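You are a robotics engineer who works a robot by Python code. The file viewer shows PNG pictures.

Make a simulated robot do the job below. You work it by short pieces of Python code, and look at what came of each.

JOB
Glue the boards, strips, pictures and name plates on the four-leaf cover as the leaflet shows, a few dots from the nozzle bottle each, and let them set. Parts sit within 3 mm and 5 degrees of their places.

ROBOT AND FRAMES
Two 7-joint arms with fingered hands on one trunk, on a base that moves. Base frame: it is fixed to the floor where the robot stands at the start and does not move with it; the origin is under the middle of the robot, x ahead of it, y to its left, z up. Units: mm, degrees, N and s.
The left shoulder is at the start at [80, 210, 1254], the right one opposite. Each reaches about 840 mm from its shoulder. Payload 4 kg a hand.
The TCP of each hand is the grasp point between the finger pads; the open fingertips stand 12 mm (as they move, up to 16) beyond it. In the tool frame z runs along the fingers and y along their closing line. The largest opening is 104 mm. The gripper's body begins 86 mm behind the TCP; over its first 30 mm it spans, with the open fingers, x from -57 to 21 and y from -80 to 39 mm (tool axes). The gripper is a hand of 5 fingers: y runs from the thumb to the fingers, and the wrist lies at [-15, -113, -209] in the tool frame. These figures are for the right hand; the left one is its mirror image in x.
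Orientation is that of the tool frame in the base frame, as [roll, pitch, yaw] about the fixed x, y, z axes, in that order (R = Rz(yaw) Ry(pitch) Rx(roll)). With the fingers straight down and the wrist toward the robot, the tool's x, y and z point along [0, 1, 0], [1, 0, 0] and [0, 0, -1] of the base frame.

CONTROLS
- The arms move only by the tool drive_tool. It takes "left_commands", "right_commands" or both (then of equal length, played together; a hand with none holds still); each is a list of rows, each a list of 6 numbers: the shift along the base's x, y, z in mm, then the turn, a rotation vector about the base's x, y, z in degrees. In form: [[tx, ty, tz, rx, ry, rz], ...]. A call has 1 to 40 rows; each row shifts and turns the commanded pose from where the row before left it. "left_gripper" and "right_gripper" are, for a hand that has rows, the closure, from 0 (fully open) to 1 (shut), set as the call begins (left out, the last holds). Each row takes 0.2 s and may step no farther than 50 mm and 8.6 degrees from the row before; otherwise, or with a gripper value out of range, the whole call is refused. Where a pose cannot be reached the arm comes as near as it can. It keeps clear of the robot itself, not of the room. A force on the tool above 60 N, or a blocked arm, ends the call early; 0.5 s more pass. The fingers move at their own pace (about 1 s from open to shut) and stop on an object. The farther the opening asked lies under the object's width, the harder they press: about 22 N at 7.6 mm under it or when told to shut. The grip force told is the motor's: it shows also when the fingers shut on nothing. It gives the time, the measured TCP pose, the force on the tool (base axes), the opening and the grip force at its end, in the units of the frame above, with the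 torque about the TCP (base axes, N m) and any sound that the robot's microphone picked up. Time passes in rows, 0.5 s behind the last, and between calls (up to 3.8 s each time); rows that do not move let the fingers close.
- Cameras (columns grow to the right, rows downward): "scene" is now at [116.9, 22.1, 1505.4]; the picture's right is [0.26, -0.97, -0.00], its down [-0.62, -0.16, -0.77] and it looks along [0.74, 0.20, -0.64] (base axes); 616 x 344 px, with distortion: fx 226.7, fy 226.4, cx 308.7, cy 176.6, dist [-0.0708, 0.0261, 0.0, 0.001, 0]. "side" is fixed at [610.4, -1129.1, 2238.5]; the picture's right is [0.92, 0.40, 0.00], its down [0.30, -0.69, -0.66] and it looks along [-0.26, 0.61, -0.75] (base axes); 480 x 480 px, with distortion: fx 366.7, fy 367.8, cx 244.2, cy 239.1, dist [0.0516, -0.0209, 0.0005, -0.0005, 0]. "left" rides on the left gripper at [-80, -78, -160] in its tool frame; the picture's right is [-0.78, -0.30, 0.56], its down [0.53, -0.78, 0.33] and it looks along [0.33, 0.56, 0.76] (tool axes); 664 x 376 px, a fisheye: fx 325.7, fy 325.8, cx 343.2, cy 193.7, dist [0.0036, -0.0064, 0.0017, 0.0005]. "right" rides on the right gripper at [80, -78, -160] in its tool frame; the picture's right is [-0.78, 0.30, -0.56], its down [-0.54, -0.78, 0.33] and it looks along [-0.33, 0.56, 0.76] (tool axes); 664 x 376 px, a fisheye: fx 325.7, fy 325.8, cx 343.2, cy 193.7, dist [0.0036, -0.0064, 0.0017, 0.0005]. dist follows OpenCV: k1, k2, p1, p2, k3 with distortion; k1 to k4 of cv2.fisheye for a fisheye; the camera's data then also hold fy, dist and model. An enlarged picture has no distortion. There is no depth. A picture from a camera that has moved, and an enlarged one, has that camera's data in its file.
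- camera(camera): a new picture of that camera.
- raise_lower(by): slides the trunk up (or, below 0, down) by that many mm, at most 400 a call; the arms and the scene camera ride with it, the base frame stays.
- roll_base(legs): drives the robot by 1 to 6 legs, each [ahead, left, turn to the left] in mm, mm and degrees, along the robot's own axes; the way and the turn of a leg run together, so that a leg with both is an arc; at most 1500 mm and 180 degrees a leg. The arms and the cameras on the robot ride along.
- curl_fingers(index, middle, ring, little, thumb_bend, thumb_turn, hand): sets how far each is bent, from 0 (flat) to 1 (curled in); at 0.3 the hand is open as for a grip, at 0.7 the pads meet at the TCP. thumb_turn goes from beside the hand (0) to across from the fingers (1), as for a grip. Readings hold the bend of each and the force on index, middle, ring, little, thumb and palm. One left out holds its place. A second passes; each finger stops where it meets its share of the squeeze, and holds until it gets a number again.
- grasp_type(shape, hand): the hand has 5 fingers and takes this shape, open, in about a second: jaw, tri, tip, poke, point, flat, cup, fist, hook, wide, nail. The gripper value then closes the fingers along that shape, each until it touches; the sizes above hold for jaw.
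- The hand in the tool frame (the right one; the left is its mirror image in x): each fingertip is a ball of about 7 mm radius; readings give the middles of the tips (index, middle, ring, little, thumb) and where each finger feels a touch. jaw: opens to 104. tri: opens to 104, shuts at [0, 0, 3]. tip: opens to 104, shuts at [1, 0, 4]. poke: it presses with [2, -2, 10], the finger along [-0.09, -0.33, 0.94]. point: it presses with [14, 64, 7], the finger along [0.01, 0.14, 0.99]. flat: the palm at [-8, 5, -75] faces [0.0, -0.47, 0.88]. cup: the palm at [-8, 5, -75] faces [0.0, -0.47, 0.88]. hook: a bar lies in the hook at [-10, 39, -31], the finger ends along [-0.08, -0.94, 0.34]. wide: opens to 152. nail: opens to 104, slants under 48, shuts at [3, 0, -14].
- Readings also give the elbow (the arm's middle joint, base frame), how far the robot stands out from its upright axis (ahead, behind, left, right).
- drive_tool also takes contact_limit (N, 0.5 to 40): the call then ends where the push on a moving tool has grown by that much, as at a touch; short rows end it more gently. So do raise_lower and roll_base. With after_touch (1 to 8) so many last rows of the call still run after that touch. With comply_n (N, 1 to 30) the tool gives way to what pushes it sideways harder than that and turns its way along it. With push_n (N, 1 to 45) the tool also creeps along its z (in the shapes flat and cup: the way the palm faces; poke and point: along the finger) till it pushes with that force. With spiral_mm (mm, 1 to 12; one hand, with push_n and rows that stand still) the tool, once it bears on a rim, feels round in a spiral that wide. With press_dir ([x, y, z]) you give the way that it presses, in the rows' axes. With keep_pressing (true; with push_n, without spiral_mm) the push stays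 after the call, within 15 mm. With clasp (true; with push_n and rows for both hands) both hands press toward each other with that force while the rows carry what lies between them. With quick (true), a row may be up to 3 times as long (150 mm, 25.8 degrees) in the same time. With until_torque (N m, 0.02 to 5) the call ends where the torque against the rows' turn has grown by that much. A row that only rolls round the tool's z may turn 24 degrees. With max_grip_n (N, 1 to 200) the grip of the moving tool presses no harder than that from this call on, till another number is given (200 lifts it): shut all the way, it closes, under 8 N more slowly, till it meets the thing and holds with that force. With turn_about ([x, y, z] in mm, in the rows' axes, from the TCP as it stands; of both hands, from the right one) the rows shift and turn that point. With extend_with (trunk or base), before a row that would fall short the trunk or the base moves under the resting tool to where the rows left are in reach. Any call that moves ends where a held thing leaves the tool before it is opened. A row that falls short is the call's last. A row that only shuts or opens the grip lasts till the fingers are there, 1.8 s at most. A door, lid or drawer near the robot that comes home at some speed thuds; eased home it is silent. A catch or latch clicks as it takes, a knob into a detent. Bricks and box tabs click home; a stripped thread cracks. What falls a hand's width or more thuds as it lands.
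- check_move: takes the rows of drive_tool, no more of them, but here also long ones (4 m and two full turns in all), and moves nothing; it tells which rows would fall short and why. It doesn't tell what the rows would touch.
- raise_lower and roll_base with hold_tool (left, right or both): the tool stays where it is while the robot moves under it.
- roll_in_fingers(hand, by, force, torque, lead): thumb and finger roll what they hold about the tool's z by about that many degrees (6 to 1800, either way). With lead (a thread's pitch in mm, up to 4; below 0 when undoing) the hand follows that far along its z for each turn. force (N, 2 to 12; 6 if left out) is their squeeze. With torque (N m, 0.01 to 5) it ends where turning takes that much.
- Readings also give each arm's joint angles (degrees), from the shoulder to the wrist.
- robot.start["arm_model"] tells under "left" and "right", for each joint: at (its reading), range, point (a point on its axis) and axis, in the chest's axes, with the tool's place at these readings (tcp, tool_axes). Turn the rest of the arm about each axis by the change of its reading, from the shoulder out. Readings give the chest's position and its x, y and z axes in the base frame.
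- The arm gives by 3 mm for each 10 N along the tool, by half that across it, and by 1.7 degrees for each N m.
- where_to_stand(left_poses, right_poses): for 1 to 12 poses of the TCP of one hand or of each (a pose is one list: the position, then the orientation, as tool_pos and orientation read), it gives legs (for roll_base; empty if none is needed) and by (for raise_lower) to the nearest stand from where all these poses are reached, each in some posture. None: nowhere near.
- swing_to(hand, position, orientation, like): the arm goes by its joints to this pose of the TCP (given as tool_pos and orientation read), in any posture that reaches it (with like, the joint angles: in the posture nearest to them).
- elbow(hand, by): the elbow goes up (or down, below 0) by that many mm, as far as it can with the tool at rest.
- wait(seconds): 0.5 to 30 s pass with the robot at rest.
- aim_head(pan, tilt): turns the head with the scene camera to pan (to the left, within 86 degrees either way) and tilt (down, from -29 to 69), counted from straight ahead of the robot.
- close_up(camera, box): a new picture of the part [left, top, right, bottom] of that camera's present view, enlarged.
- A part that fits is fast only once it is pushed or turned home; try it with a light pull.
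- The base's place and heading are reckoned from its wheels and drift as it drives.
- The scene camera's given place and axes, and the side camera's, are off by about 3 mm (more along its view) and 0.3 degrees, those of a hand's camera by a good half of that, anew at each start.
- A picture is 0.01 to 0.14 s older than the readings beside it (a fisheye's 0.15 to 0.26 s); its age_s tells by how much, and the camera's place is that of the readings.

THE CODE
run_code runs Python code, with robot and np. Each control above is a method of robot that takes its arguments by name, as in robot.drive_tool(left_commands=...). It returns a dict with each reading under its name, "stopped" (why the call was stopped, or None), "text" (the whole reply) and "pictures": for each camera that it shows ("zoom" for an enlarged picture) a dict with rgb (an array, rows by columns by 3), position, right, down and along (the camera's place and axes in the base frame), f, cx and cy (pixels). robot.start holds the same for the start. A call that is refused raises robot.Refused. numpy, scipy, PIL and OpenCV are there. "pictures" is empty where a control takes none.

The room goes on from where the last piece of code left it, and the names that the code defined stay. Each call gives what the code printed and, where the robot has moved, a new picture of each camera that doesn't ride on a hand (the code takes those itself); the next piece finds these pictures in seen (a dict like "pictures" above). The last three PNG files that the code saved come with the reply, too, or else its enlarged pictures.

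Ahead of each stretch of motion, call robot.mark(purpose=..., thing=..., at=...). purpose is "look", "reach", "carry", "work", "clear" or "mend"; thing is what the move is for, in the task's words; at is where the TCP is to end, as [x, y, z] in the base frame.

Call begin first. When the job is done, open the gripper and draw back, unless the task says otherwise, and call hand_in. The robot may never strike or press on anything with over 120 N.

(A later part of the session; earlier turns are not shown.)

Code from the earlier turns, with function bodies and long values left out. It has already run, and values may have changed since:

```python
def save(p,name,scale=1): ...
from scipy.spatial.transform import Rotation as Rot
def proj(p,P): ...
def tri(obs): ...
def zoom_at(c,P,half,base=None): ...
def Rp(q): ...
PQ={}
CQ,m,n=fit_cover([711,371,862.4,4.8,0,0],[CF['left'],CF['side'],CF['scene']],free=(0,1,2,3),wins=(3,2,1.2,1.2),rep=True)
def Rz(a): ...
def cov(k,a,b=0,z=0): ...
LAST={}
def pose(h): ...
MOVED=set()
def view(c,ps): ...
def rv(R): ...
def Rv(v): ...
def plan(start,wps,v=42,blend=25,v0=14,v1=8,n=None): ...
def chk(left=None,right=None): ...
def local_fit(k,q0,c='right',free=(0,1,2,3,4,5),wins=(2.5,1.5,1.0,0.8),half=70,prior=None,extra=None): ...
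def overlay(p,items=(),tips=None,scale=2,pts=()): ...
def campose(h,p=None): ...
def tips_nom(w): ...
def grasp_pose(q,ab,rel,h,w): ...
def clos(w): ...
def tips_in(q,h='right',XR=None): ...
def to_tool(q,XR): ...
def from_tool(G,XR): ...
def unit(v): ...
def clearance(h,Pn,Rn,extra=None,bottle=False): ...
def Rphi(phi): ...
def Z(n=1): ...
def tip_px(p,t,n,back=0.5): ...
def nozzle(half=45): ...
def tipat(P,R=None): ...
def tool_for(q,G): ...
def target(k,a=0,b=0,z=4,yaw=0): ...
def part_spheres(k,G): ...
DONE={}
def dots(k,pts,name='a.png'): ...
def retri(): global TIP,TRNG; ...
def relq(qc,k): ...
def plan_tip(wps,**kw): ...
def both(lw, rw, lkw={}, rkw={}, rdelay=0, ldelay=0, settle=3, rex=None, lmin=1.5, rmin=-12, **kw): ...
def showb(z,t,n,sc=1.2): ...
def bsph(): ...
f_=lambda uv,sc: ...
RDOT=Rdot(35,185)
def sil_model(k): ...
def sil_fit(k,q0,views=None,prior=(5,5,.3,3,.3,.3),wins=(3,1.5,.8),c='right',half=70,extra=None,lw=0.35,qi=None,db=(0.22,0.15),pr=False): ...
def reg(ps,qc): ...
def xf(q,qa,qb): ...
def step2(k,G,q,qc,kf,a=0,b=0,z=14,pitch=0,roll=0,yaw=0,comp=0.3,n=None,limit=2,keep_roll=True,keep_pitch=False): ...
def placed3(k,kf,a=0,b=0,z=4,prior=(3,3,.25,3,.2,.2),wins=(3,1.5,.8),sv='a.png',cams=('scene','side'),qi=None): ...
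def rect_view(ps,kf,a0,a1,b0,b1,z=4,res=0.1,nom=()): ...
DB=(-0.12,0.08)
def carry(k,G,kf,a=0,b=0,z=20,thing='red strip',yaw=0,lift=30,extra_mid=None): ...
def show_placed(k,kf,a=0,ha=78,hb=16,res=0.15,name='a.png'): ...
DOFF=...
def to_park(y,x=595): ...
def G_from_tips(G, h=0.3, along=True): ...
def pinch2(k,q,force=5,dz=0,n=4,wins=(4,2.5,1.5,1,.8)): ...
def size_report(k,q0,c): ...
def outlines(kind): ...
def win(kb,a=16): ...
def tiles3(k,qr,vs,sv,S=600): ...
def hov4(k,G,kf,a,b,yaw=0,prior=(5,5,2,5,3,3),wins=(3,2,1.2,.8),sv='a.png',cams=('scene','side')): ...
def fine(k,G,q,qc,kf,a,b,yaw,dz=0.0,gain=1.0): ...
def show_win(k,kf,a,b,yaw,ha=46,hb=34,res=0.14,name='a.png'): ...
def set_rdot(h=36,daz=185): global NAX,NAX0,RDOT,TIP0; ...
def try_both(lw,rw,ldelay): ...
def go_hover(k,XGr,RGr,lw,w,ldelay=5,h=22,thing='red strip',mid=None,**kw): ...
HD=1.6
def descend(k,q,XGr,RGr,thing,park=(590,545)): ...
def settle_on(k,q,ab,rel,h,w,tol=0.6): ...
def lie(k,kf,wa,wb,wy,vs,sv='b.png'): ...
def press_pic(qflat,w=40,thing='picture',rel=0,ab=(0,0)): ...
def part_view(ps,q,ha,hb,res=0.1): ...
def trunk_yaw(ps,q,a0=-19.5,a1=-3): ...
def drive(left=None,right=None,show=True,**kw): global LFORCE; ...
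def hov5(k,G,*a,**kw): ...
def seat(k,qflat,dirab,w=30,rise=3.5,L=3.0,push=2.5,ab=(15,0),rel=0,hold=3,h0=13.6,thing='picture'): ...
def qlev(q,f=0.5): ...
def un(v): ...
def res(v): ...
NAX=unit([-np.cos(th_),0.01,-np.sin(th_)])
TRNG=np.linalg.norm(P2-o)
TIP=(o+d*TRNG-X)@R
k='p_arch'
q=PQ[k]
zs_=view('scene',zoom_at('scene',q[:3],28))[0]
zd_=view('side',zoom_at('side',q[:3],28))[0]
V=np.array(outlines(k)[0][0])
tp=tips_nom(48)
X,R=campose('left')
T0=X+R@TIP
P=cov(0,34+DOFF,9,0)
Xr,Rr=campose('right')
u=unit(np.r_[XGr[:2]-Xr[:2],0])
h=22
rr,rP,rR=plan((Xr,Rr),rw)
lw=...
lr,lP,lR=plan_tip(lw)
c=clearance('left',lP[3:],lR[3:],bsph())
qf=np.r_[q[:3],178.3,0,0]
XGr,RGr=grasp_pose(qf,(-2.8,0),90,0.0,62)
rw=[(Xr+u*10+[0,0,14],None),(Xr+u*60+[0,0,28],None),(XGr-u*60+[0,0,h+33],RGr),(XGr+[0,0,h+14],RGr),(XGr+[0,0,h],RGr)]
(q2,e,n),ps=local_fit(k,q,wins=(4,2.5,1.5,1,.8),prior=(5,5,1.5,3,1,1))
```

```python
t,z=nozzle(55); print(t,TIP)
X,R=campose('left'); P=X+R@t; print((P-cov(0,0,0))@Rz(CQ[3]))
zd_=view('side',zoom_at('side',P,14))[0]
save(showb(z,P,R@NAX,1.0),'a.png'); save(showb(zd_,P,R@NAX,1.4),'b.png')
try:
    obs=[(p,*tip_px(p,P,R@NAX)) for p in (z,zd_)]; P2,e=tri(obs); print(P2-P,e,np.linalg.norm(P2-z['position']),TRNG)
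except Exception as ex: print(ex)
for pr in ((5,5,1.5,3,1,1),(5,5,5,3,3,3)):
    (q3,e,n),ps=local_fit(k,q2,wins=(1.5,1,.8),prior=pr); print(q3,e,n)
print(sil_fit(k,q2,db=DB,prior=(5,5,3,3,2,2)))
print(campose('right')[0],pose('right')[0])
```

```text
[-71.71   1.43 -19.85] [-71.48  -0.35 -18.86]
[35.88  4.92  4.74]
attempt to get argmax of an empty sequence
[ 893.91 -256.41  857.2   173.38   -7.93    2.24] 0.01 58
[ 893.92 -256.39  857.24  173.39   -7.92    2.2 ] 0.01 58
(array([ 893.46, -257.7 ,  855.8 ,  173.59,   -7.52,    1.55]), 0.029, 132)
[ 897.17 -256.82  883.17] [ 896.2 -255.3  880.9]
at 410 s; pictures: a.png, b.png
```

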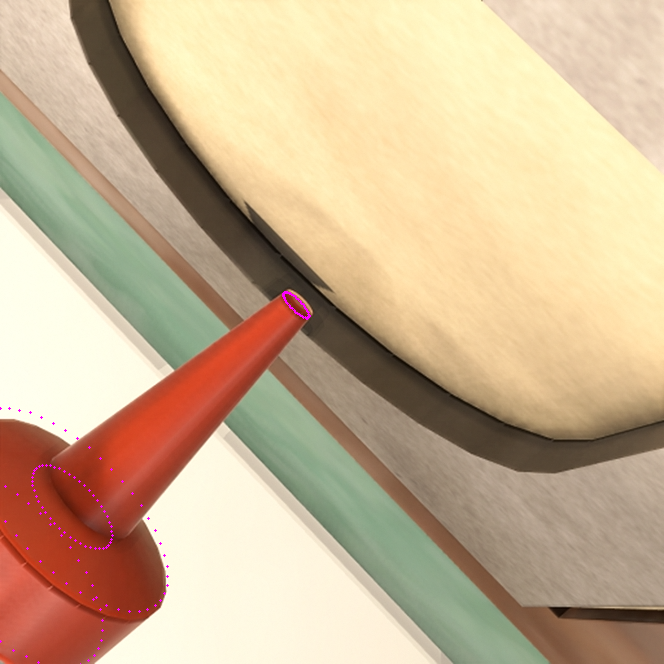

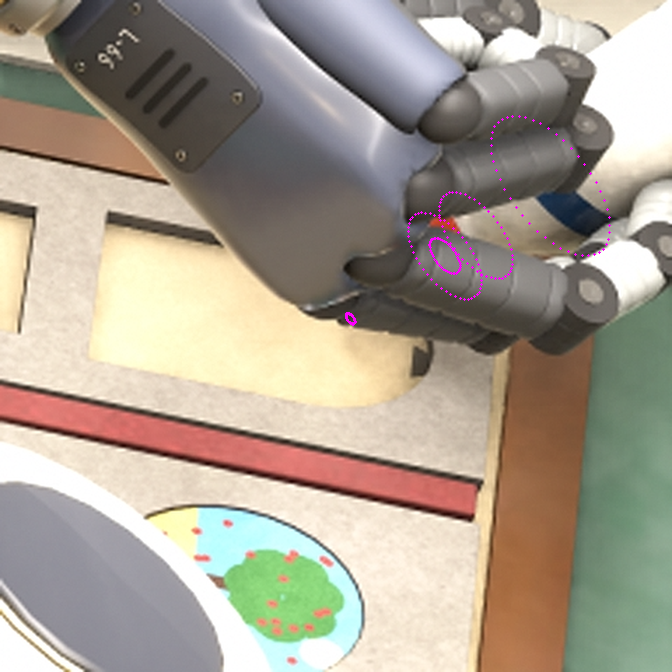

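```python
TIP=t
robot.mark(purpose='work',thing='glue dots for the spring picture',at=[float(v) for v in tipat(cov(0,-1+DOFF,-1,HD))])
dots(0,[(34,6),(18,-13),(-3,3)])
```

```text
dot 0 34 6 tip [38.2   5.73  3.32] score -0.01 (before 0.02) False t=410.9 [-0.11, -0.24, -0.91] TIP [-71.72   1.46 -19.87]
dot 0 34 6 tip [40.27  5.28 -0.29] score 0.37 (before 0.02) True t=411.8 [-0.21, -0.1, -0.64] TIP [-71.72   1.46 -19.87]
dot 0 18 -13 tip [ 20.44 -15.91   0.01] score 0.32 (before 0.03) True t=414.0 [-0.08, -0.32, -0.97] TIP [-70.6    0.9  -19.62]
dot 0 -3 3 tip [-1.95  3.31  2.32] score 0.30 (before 0.31) True t=416.2 [-0.23, 0.15, -1.09] TIP [-70.16   0.25 -19.28]
at 416 s; pictures: scene, side, a.png
```

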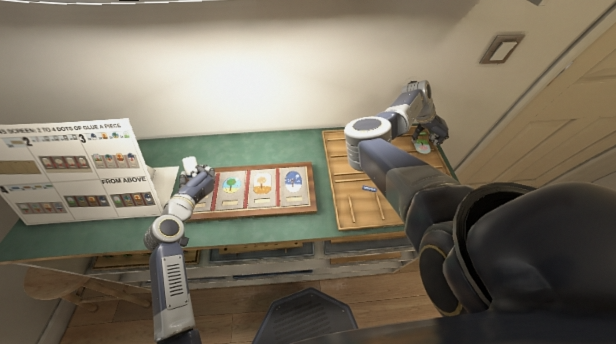

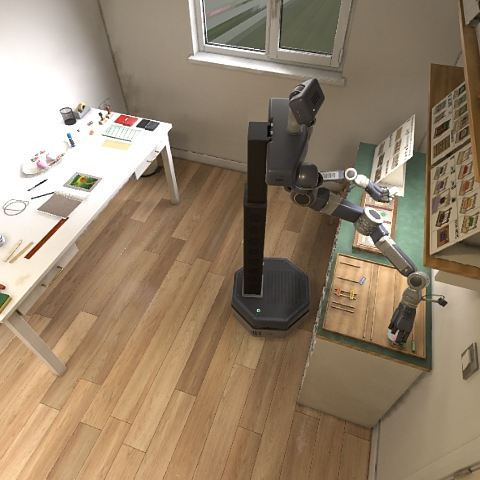

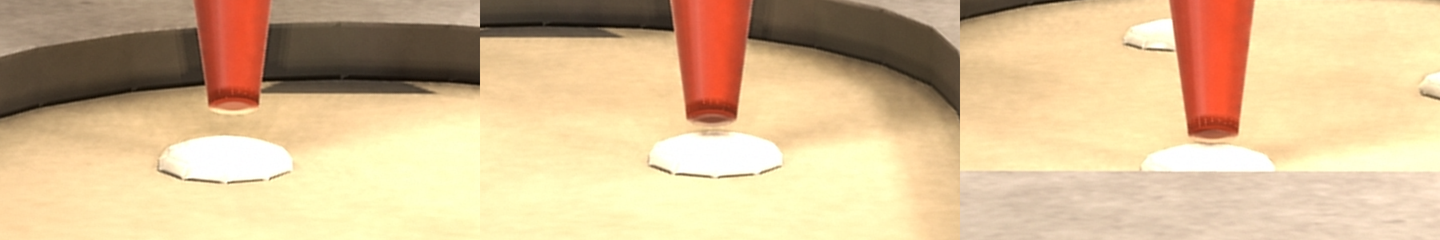

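```python
q=q3.copy(); qf=np.r_[q[:3],178.3,0,0]; XGr,RGr=grasp_pose(qf,(-3.0,-0.7),90,0.6,62)
r=descend(k,q,XGr,RGr,'spring picture')
(q,e,n),ps=local_fit(k,q,wins=(4,2.5,1.5,1,.8),prior=(5,5,3,3,1,1)); print(q,e,n); print(tips_in(q))
save(overlay(view('right',zoom_at('right',q[:3],110))[0],[(k,q,(255,0,255))],scale=1.4),'a.png')
retri()
```

```text
[ -0.2    0.86 -21.76] [ 0.02 -0.09  0.02]
L 19 {'leaflet': (9, 3, 24)}
R 12 {'bench': (8, 3, 2), 'tray': (-9, 3, 2), 'wall': (22, 3, 18)}
t=421.0 stop=None
 l [565.7, 660.1, 999.2] [144.9, -12.2, 83.8] F[0.3, 0.9, -1.2] w=32.8 gf=7.1 ff=[2.7, 3.5, 0.1, 0.1, 6.7, 0.0] q=[11, 17, 43, 103, 58, -89, -76]
 r [896.2, -253.7, 863.7] [177.9, 0.0, -1.7] F[0.2, 2.8, 8.2] w=61.3 gf=0.1 ff=[0.1, 8.1, 0.0, 0.1, 0.0, 0.1] q=[14, 66, 79, 39, -104, -61, 73]
 left_mean force: [-0.41, 0.07, -0.9] | left_touch: [[-7.9, 15.8, 2.9], [7.7, 15.8, 3.9], -, -, [-0.1, -20.9, 1.9]] | right_mean force: [0.27, 2.05, 8.29] | right_touch: [-, [-11.2, 36.6, 11.9], -, -, -] | left joints allow a turn about the tool's z of: [180.0, -310.0] | right joints allow a turn about the tool's z of: [20.0, -40.0]
[ 894.16 -254.9   855.4   173.48   -7.9     2.2 ] 0.02 56
[[-14.09  34.78   7.22]
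 [  4.12  36.86   3.85]
 [  1.97 -40.68   6.06]]
retri [-70.69  -1.85 -24.84] 153.29120932038384 [0.2, 0.2] was [-70.16   0.25 -19.28] 159.18616436285382
at 421 s; pictures: scene, side, a.png
```

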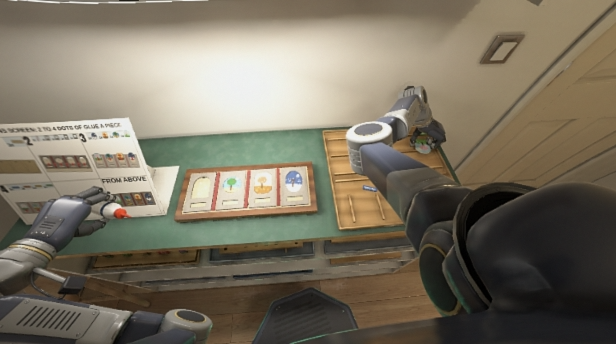

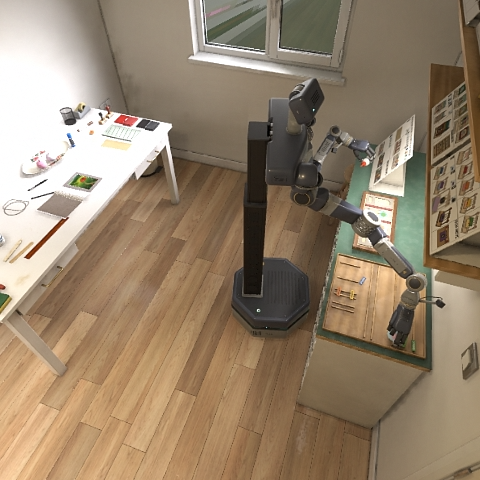

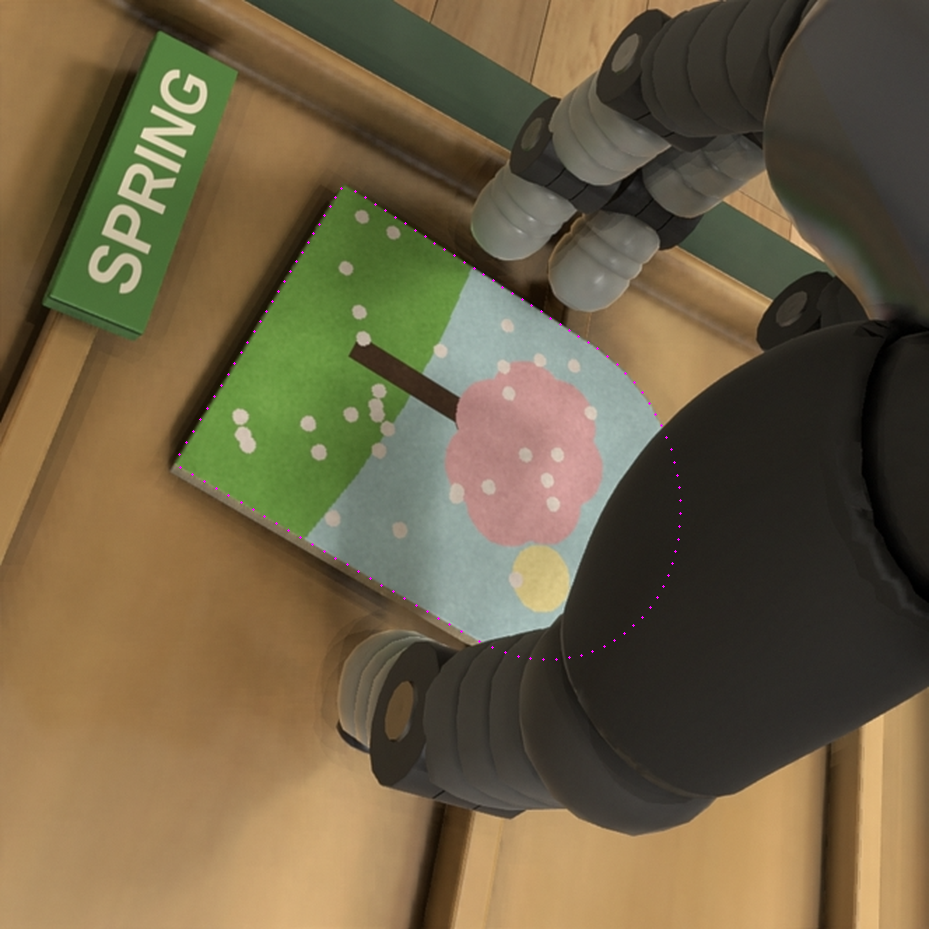

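```python
robot.mark(purpose='mend',thing='spring picture',at=[902.3,-255.0,858.0])
rows=np.array([[1.5,0,3.5,0,0,0],[3,-.3,0.5,0,0,0],[1.6,-.3,-1,0.3,0,0],[0,0,-1.5,0.3,0,0],[0,0,-1.5,0,0,0],[0,0,-.8,0,0,0]])
r=drive(right=np.vstack([rows,Z(2)]))
(q,e,n),ps=local_fit(k,q,wins=(4,2.5,1.5,1,.8),prior=(5,5,3,3,1,1)); print(q,e,n); print(tips_in(q)); X,R=campose('right'); print(np.array(LAST['right_fingertips'])[[0,1,4]]@R.T+X)
save(overlay(view('right',zoom_at('right',q[:3],110))[0],[(k,q,(255,0,255))],scale=1.4),'a.png')
```

```text
t=422.7 stop=None
 l [568.2, 659.6, 999.8] [145.1, -12.2, 83.8] F[1.2, 0.0, -0.6] w=32.8 gf=7.0 ff=[2.7, 3.5, 0.0, 0.0, 6.6, 0.1] q=[11, 17, 43, 103, 58, -89, -76]
 r [903.7, -255.1, 858.6] [179.1, -0.3, -2.0] F[-0.8, 0.0, -0.5] w=61.4 gf=0.2 ff=[0.0, 0.0, 0.0, 0.0, 0.1, 0.0] q=[16, 66, 78, 36, -104, -61, 74]
 left_mean force: [0.14, -0.13, -0.92] | left_touch: [[-8.5, 15.9, 2.0], [7.6, 15.7, 3.7], -, -, [0.7, -20.6, 2.0]] | right_mean force: [-0.5, -0.01, 0.0] | right joints allow a turn about the tool's z of: [20.0, -40.0]
[ 893.75 -256.24  856.99  173.4    -7.89    2.2 ] 0.01 42
[[-21.53  35.73   1.54]
 [ -3.34  37.74  -1.92]
 [ -5.5  -39.75   1.57]]
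[[ 911.23 -294.14  856.92]
 [ 892.63 -294.15  856.06]
 [ 903.74 -217.36  856.28]]
at 423 s; pictures: scene, side, a.png
```

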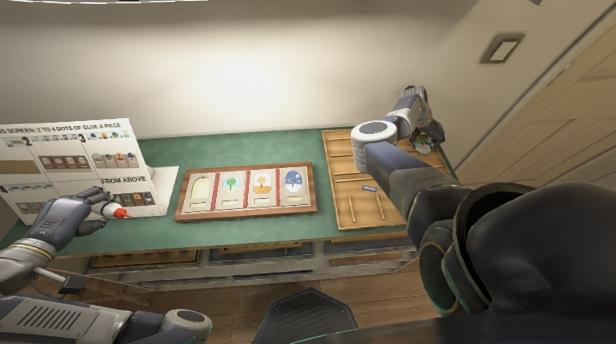

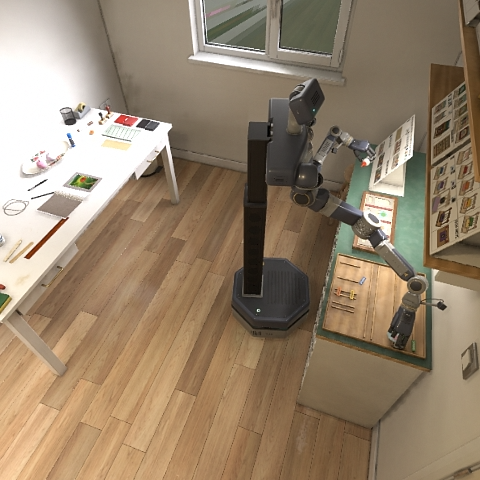

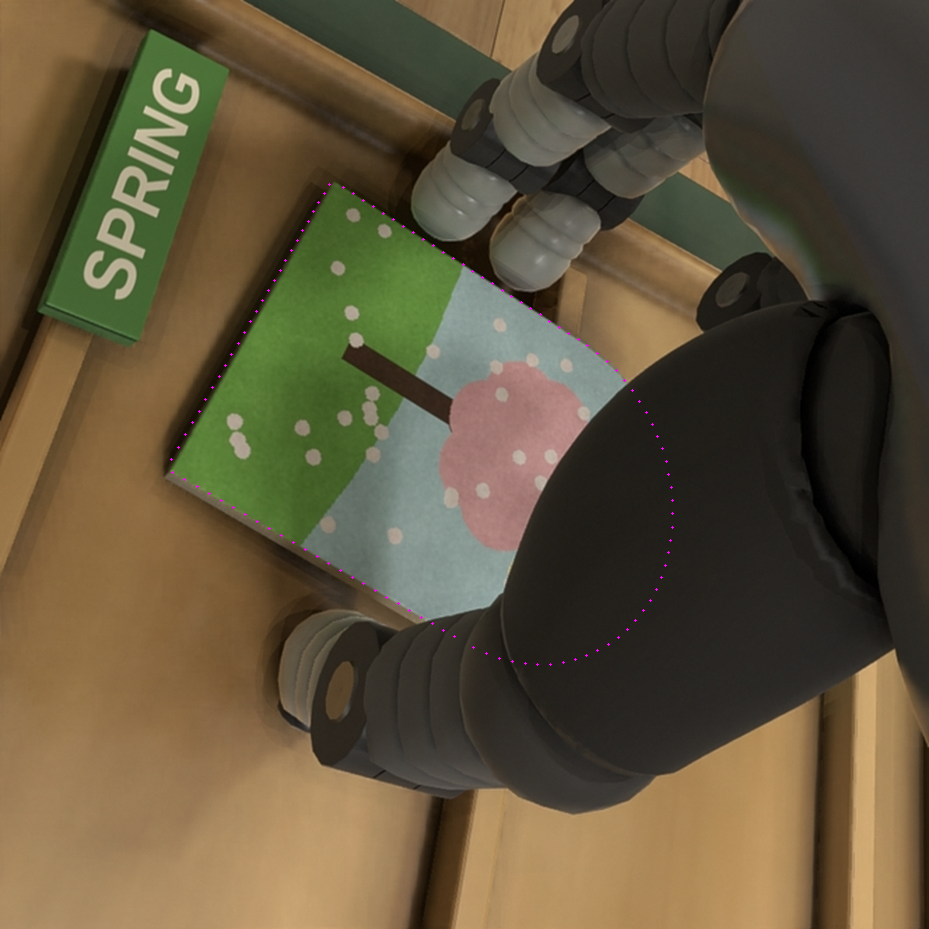

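```python
robot.mark(purpose='reach',thing='spring picture',at=[902.5,-255.0,858.0])
r=drive(right=np.vstack([[-1.3,0,-.8,0,0,0],Z(5)]),right_gripper=1.0,max_grip_n=5)
XR=campose('right'); (q2,e,n),ps=local_fit(k,q,free=(0,1,3),wins=(5,3,1.5)); (q2,e,n),ps=local_fit(k,q2,wins=(1.5,1,.8),prior=(5,5,3,3,1.5,1.5)); print(k,'gripped',q2,e,n); print(tips_in(q2)); MOVED.add(k); G=to_tool(q2,XR)
save(overlay(view('right',zoom_at('right',q[:3],110))[0],[(k,q2,(255,0,255))],scale=1.4),'a.png')
```

```text
t=424.3 stop=None
 l [568.2, 659.7, 999.6] [145.1, -12.2, 83.8] F[1.0, -0.1, -0.8] w=32.8 gf=7.5 ff=[2.7, 3.5, 0.0, 0.0, 6.8, 0.0] q=[11, 17, 43, 103, 58, -89, -76]
 r [901.5, -255.3, 857.6] [179.0, -0.3, -1.8] F[0.5, 0.6, 0.4] w=49.8 gf=4.9 ff=[2.7, 2.2, 0.1, 0.1, 5.5, 0.1] q=[16, 66, 78, 36, -104, -61, 74]
 left_mean force: [0.09, -0.11, -0.72] | left_touch: [[-7.9, 16.4, 2.7], [7.4, 15.4, 4.0], -, -, [-0.3, -20.6, 1.4]] | right_mean force: [0.1, -0.08, 0.66] | right_touch: [[9.2, 26.4, 4.9], [-8.9, 25.0, 4.0], -, -, [0.7, -30.2, 4.5]] | right joints allow a turn about the tool's z of: [20.0, -40.0]
p_arch gripped [ 892.39 -255.4   855.17  176.22   -8.1     2.06] 0.01 53
[[-18.8   32.27   0.89]
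 [ -0.45  32.49  -1.53]
 [ -6.79 -33.18   2.5 ]]
at 424 s; pictures: scene, side, a.png
```

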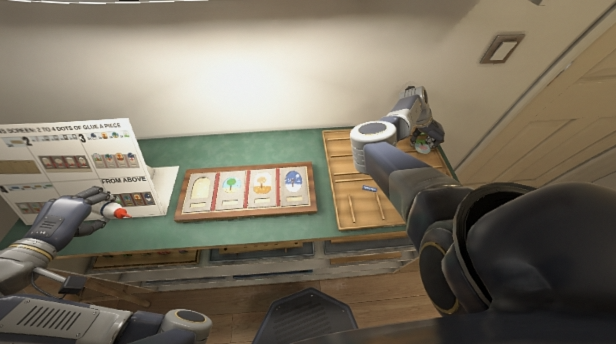

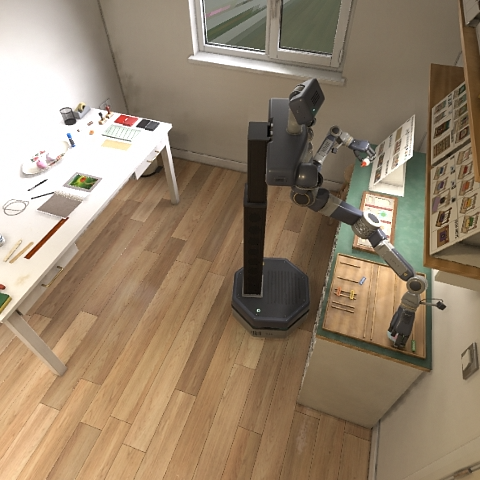

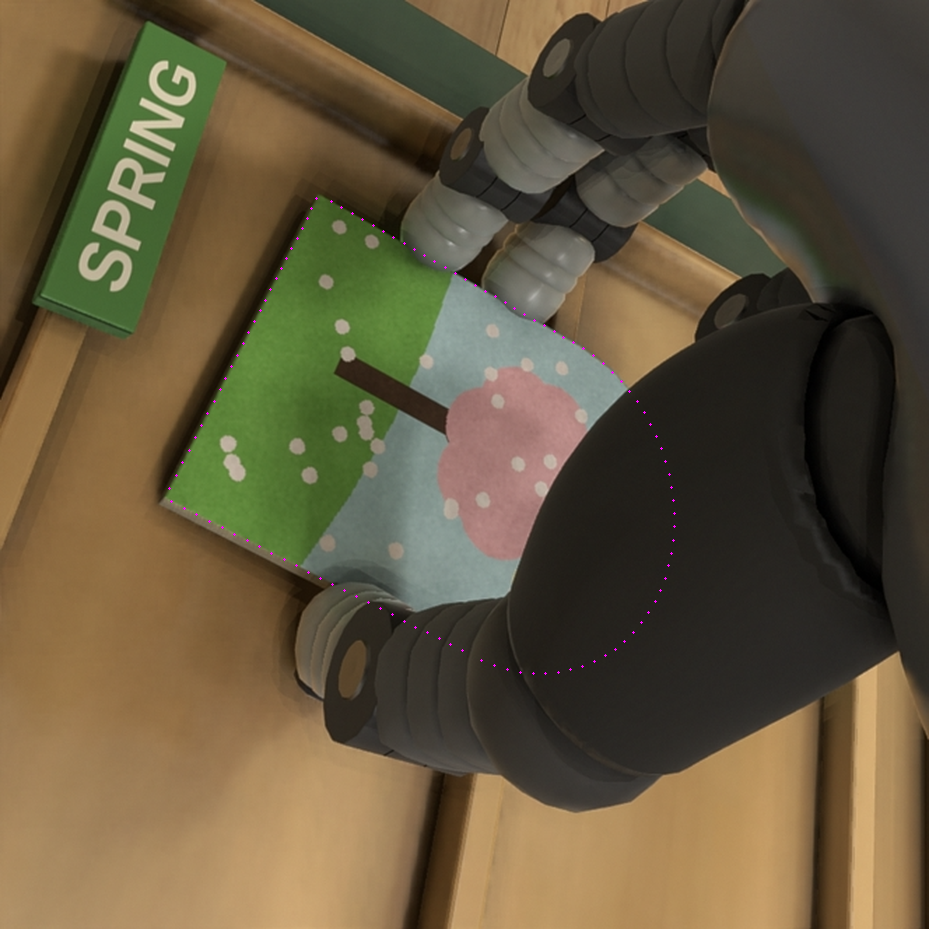

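```python
robot.mark(purpose='mend',thing='spring picture',at=[901.0,-255.0,856.3])
r=drive(right=np.vstack([Z(1),[-.3,0.3,-1.6,0.3,0,0],Z(2)]),right_gripper=clos(55),show=False); print(r['right_tool_pos'],r['right_mean force'],r['right_finger forces'],r.get('right_touch'))
r=drive(right=Z(4),right_gripper=1.0,max_grip_n=5); print(LAST['right_fingertips'])
XR=campose('right'); (q2,e,n),ps=local_fit(k,q2,free=(0,1,3),wins=(5,3,1.5)); (q2,e,n),ps=local_fit(k,q2,wins=(1.5,1,.8),prior=(5,5,3,3,1.5,1.5)); print(k,'gripped',q2,e,n); print(tips_in(q2)); G=to_tool(q2,XR)
# plan the carry with the half turn
kf,a_,b_,yw=win('b_arch'); qt=target(kf,a_,b_+0.4,20,yw); XT,RT=tool_for(qt,G); print(XT,Rot.from_matrix(RT).as_euler('xyz',degrees=True))
```

```text
[901.4, -255.6, 857.2] [0.23, -0.04, 2.56] [0.7, 0.6, 0.0, 0.1, 1.4, 0.0] [[13.5, 36.4, 11.6], [-13.1, 31.9, 12.1], None, None, [4.4, -40.8, 10.6]]
t=427.2 stop=None
 l [567.9, 660.0, 999.5] [144.9, -12.3, 83.9] F[0.1, -0.6, 0.2] w=30.7 gf=7.0 ff=[2.5, 3.6, 0.1, 0.0, 6.5, 0.0] q=[11, 17, 43, 103, 58, -89, -76]
 r [901.7, -255.0, 857.1] [179.6, -0.2, -1.7] F[-0.5, 0.9, 2.9] w=49.8 gf=4.4 ff=[3.7, 2.5, 0.0, 0.0, 6.4, 0.0] q=[16, 66, 79, 36, -103, -61, 73]
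 left_mean force: [0.0, 0.16, -1.07] | left_touch: [[-8.2, 15.7, 2.8], [8.0, 15.5, 3.1], -, -, [-0.8, -20.0, 2.9]] | right_mean force: [-0.16, 0.18, 2.32] | right_touch: [[10.5, 27.4, 6.7], [-9.5, 24.8, 4.4], -, -, [0.9, -31.4, 5.1]] | right joints allow a turn about the tool's z of: [20.0, -40.0]
[[8.5, 31.1, 4.5], [-8.9, 31.3, 3.3], [-24.7, -6.5, -60.8], [-35.6, -8.2, -67.0], [0.2, -34.4, 3.1]]
p_arch gripped [ 893.55 -254.36  855.67  176.75   -7.16    2.14] 0.01 56
[[-18.13  33.32  -1.06]
 [ -0.73  33.87  -2.11]
 [ -8.3  -31.96   0.95]]
[699.34 518.89 884.17] [-178.51   -7.39 -173.44]
at 427 s; pictures: scene, side, 3134_zoom.png, 3136_zoom.png, 3137_zoom.png
```

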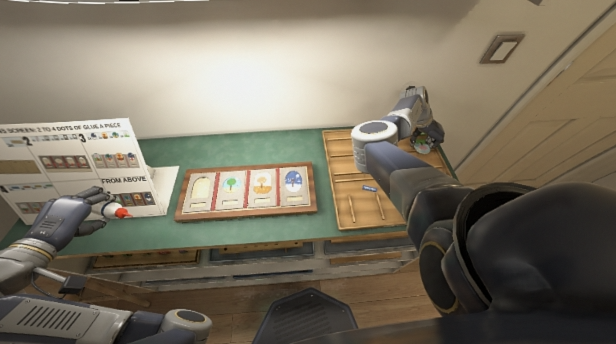

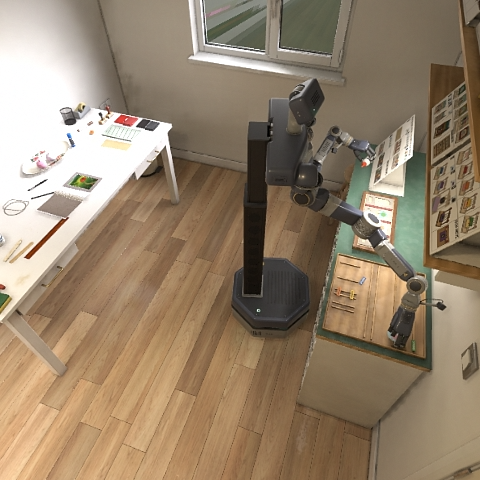

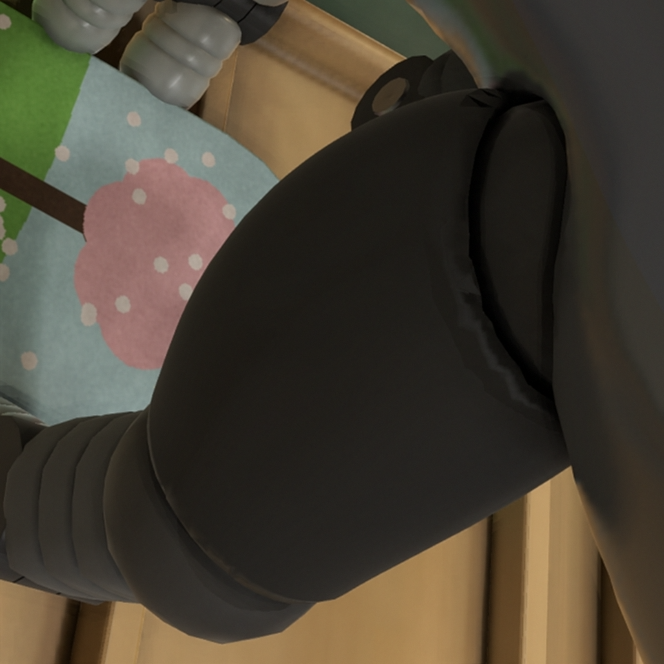

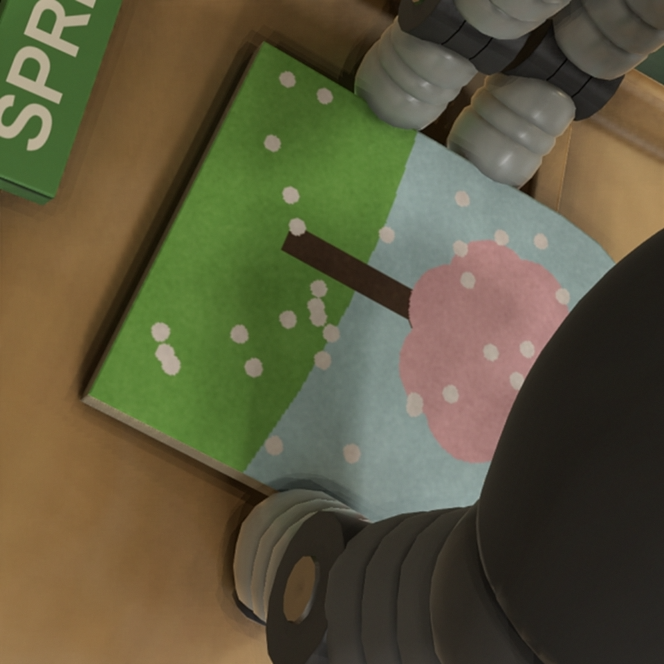

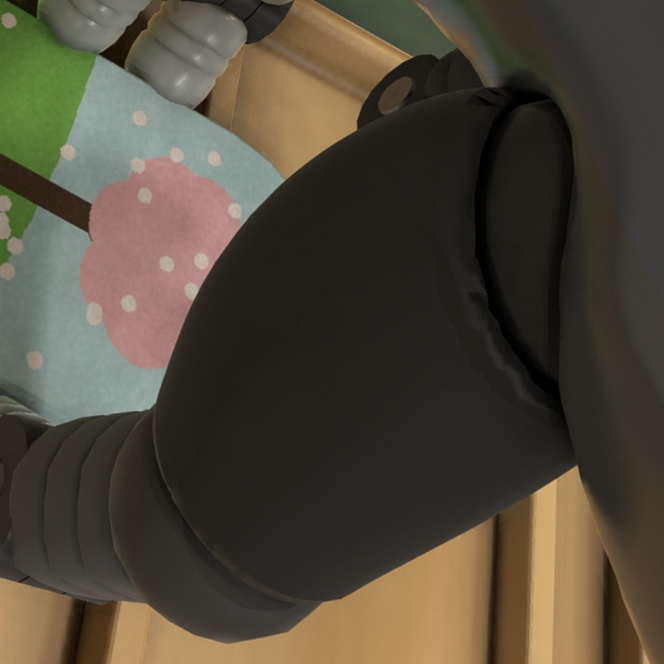

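```python
robot.mark(purpose='carry',thing='spring picture',at=[float(v) for v in XT-[0,0,6]])
r=drive(right=np.array([[0,0,2,0,0,0],[0,0,4,0,0,0],[0,0,6,0,0,0],[-1,1,6,0,0,0],[-1,1,4,0,0,0],[0,0,0,0,0,0]]))
XR=campose('right'); q0=from_tool(G,XR); (q2,e,n),ps=local_fit(k,q0,wins=(3,1.5,1,.8),prior=(5,5,3,3,3,3)); print(q0,q2,e,n); print(tips_in(q2)); G1=to_tool(q2,XR)
save(overlay(view('right',zoom_at('right',q2[:3],110))[0],[(k,q2,(255,0,255))],scale=1.2),'a.png')
def carry_turn(k,G,kf,a,b,z,yaw,total_sign=1,lift=14):
    qt=target(kf,a,b,z,yaw); XT,RT=tool_for(qt,G); X,R=campose('right'); u=unit(np.r_[XT[:2]-X[:2],0])
    az=lambda R_:np.degrees(np.arctan2(R_[1,1],R_[0,1])); tot=(az(RT)-az(R))%360
    Rres=Rz(-tot)@RT; dres=rv(Rres@R.T); Rf=lambda f:Rz(tot*f)@Rv(dres*f)@R
    A=X+u*50+[0,0,35]; B=XT-u*50+[0,0,32]
    wps=[(X+[0,0,lift],None),(A,Rf(.08))]+[(A+(B-A)*f+[0,0,10],Rf(.08+.86*f)) for f in(.33,.66)]+[(B,Rf(.94)),(XT+[0,0,10],RT),(XT,RT)]
    rows,P_,R_=plan((X,R),wps,v=42,blend=18,v0=6,v1=5); rows=np.vstack([rows,Z(3)]); print(tot,len(rows),clearance('right',P_[2:],R_[2:],part_spheres(k,G))); print(chk(right=rows)[:500]); return rows
rowsC=carry_turn(k,G1,kf,a_,b_+0.4,21,yw)
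```

```text
t=428.8 stop=None
 l [568.2, 659.6, 999.6] [145.1, -12.3, 83.7] F[0.7, 0.1, -1.4] w=31.2 gf=7.5 ff=[2.6, 3.6, 0.0, 0.0, 6.6, 0.0] q=[11, 17, 43, 104, 58, -90, -76]
 r [900.0, -253.2, 877.4] [179.5, -0.2, -1.9] F[-0.3, -0.3, -1.2] w=49.8 gf=4.5 ff=[2.4, 2.4, 0.0, 0.1, 4.8, 0.1] q=[13, 68, 81, 41, -104, -62, 70]
 left_touch: [[-8.5, 15.9, 3.7], [8.2, 16.3, 3.9], -, -, [-0.2, -21.9, 1.9]] | right_touch: [[9.5, 26.1, 4.4], [-8.6, 24.7, 3.8], -, -, [0.0, -29.1, 2.5]] | right joints allow a turn about the tool's z of: [20.0, -140.0]
[ 890.65 -251.39  876.09  176.82   -7.26    2.11] [ 890.86 -251.33  876.12  176.46   -7.8     2.32] 0.01 55
[[-18.14  33.27  -1.03]
 [ -0.75  33.92  -2.26]
 [ -7.91 -31.93   1.07]]
188.96352760202535 31 {'bench': (29, 26, 1), 'cover': (5, 26, 1)}
every row is in reach
right fingertips at the last pose, as now bent (base frame): [[687.0, 549.0, 881.0], [704.0, 551.0, 879.0], [734.0, 520.0, 945.0], [746.0, 520.0, 948.0], [704.0, 484.0, 883.0]]
at 429 s; pictures: scene, side, a.png
```

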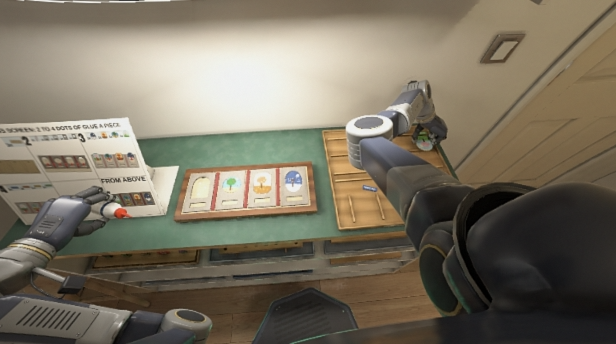

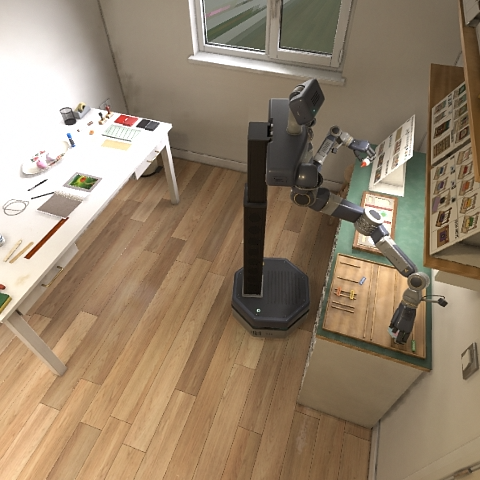

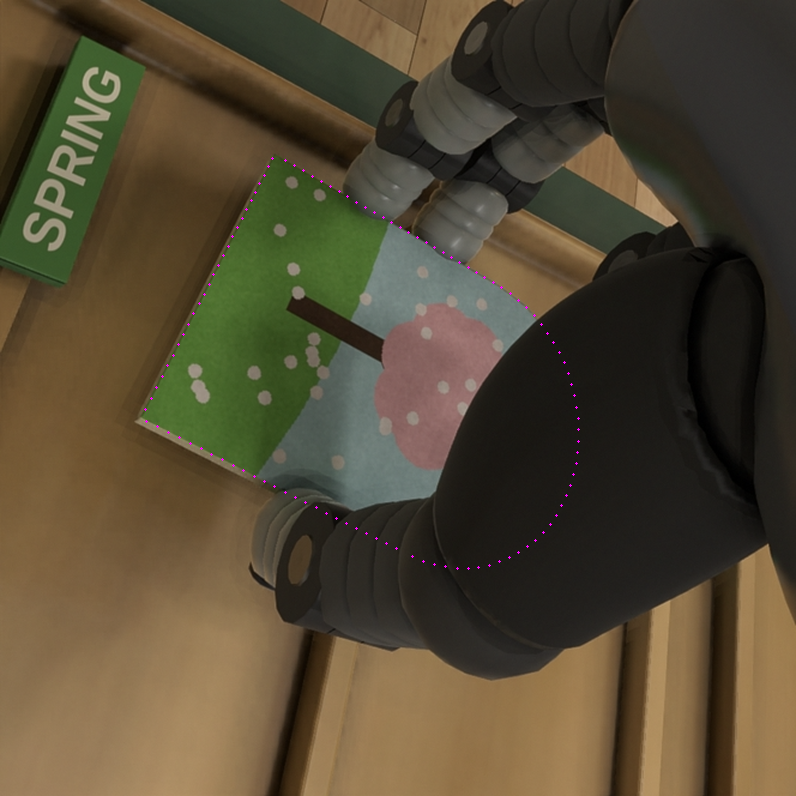

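```python
r=drive(right=rowsC)
G=G1
G,q,qc=hov4(k,G,kf,a_,b_,yw)
```

```text
t=435.7 stop=None
 l [565.9, 660.7, 997.7] [144.9, -12.3, 83.8] F[-0.7, -0.2, 0.2] w=32.3 gf=7.0 ff=[3.1, 2.9, 0.1, 0.1, 6.4, 0.0] q=[11, 16, 43, 103, 58, -89, -76]
 r [700.5, 519.2, 886.1] [-178.5, -8.2, -173.2] F[-0.5, 0.1, 0.2] w=49.7 gf=5.3 ff=[2.3, 2.3, 0.0, 0.1, 4.6, 0.0] q=[-37, 73, 80, 18, -38, -66, -67]
 left_mean force: [-0.14, -0.1, -0.76] | left_touch: [[-8.7, 15.8, 3.4], [8.2, 15.7, 3.9], -, -, [0.6, -21.3, 1.8]] | right_mean force: [-0.1, -0.01, -0.38] | right_touch: [[8.8, 25.4, 3.7], [-8.6, 24.9, 4.3], -, -, [0.1, -28.3, 3.5]] | right joints allow a turn about the tool's z of: [100.0, 0.0]
cover [ 0.27 -3.45  3.75  0.02  0.58  0.66] 0.103 (111, 237)
 one view  [-0.27  3.22 17.33] [-0.32 -0.37  0.67] 0.01 54
 all views [-0.48  2.61 18.9 ] [-1.41 -0.41 -0.3 ] 0.03 99 shift [ 0.61 -0.59 -1.5 ] turn [ 0.9  -0.09  0.25] tips [-2.04 -3.29 -1.02]
at 436 s; pictures: scene, side, a.png
```

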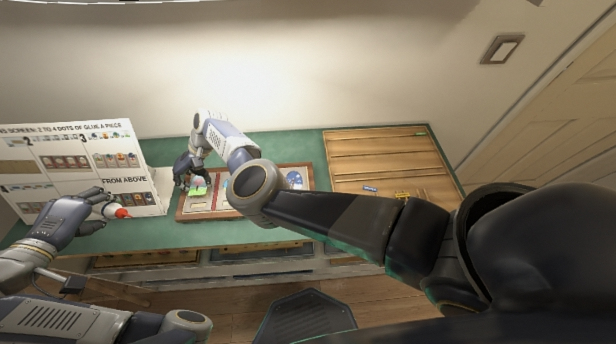

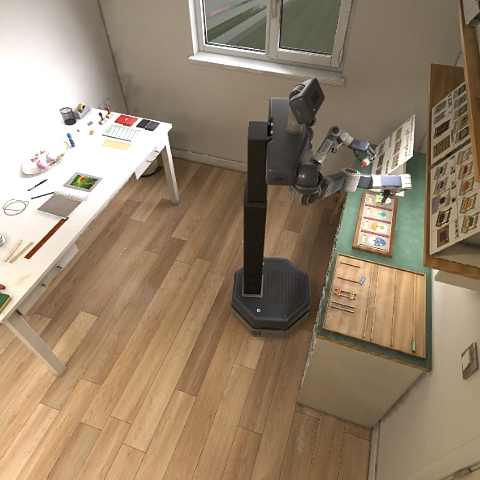

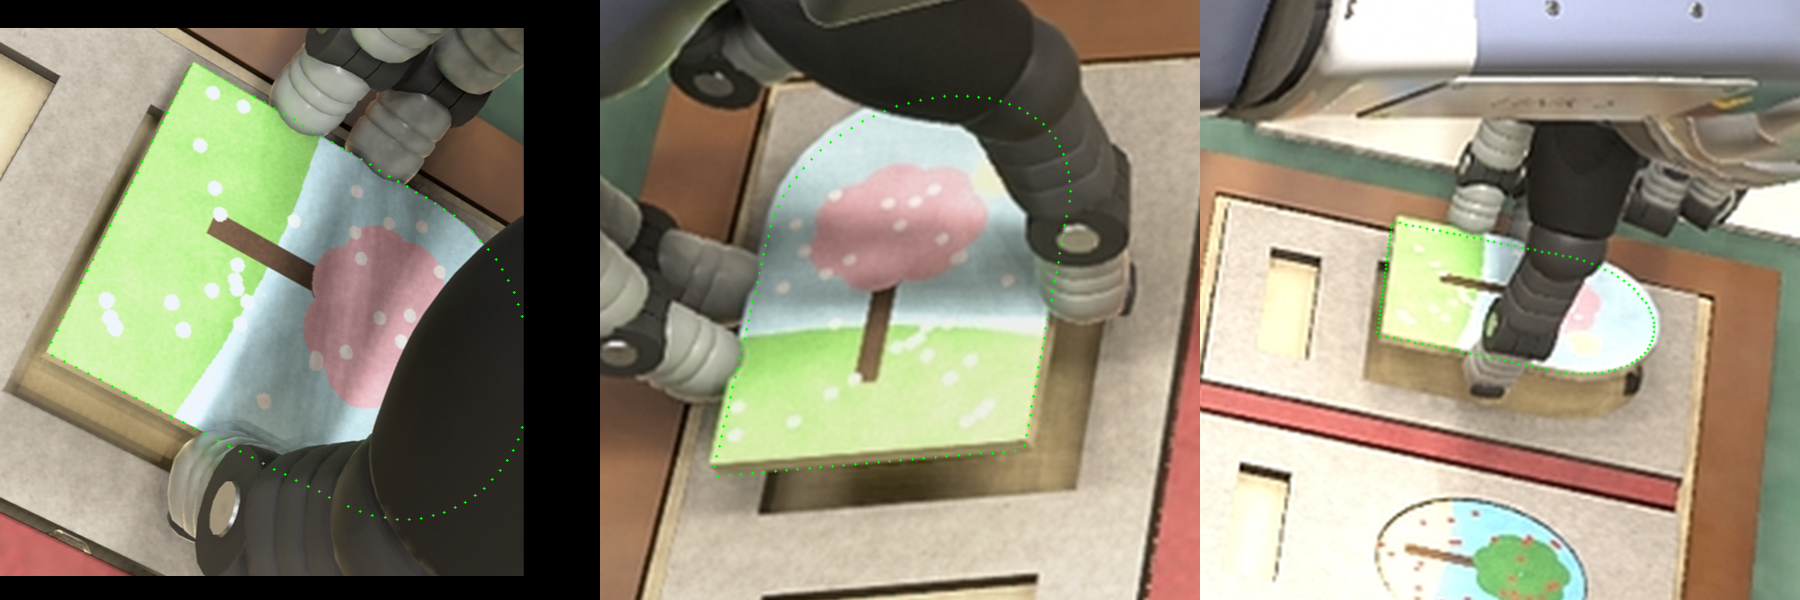

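```python
print(DONE.keys())
zr=view('right',zoom_at('right',q[:3]+[-25,-10,-15],150))[0]
save(overlay(zr,[(kk,relq(qc,kk),(255,0,255)) for kk in ('b_arch','b_round','s1','p_round')],scale=1.8),'a.png')
```

```text
dict_keys(['b_oct', 'b_oval', 'b_arch', 'b_round', 's1', 's2', 's3', 'p_oct', 'p_oval', 'p_round'])
at 436 s; pictures: a.png
```

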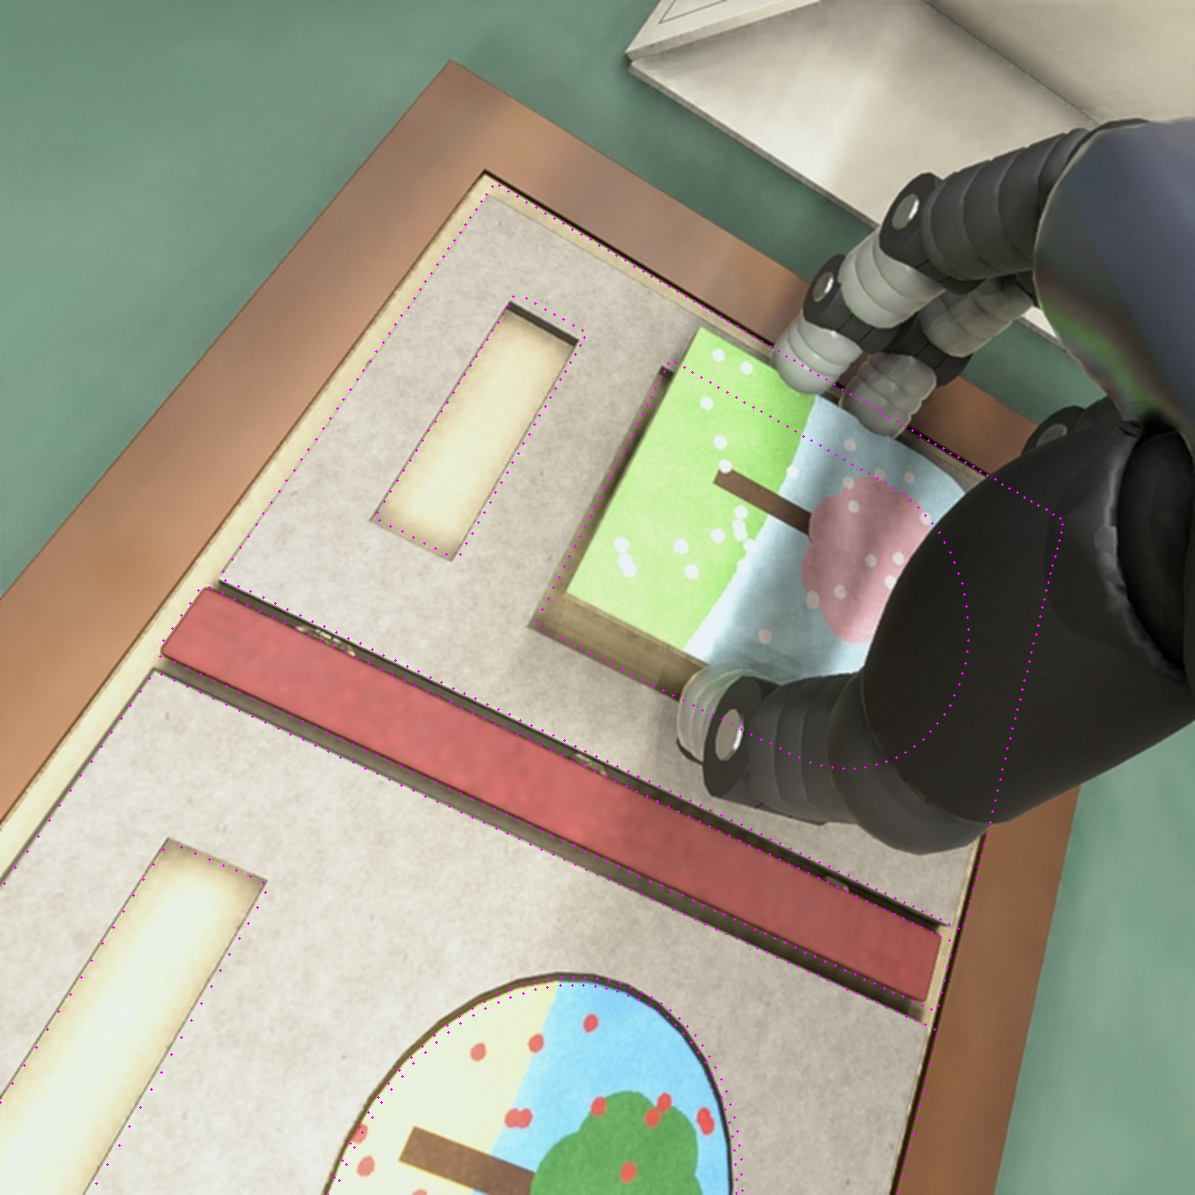

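```python
for o_ in outlines('b_arch'): V=np.array(o_[0]); print(V.min(0),V.max(0),len(V))
Vb=np.array(outlines('b_arch')[0][0]).max(0)
pts=[('b_arch',(-40.5,-24),(454,560)),('b_arch',(-55.5,-24),(371,519)),('b_arch',(-55.5,24),(511,300)),('b_arch',(-40.5,24),(580,341)),('b_arch',(-24,-28),(529,626)),('b_arch',(-24,28),(663,366)),('b_round',(-55.5,24),(167,839)),('b_round',(-40.5,24),(267,881)),('b_arch',(-Vb[0],-Vb[1]),(219,581)),('b_round',(-Vb[0],Vb[1]),(154,671))]
from scipy.optimize import least_squares
def res_(v): return np.concatenate([proj(zr,relq(v,kk)[:3]+Rp(relq(v,kk))@np.r_[ab,0])[0]-f_(uv,1.8) for kk,ab,uv in pts]+[(v-CQ)/np.array([3,3,3,.5,.5,.5])*.5])
so=least_squares(res_,CQ); print(so.x-CQ,np.round(so.fun,1))
```

```text
[-70. -42.] [70. 42.] 4
[-24. -28.] [55.98 28.  ] 42
[-55.5 -24. ] [-40.5  24. ] 4
[-0.15 -3.46  3.12 -0.08 -0.1  -0.4 ] [-0.7  0.8 -0.2  0.7 -0.   0.3  0.3 -0.7 -0.2  0.4  0.  -0.3  0.2 -0.3  0.5  0.3 -0.2 -1.4  0.2  0.1 -0.  -0.6  0.5 -0.1 -0.1 -0.4]
at 436 s; pictures: none, as the robot has not moved
```

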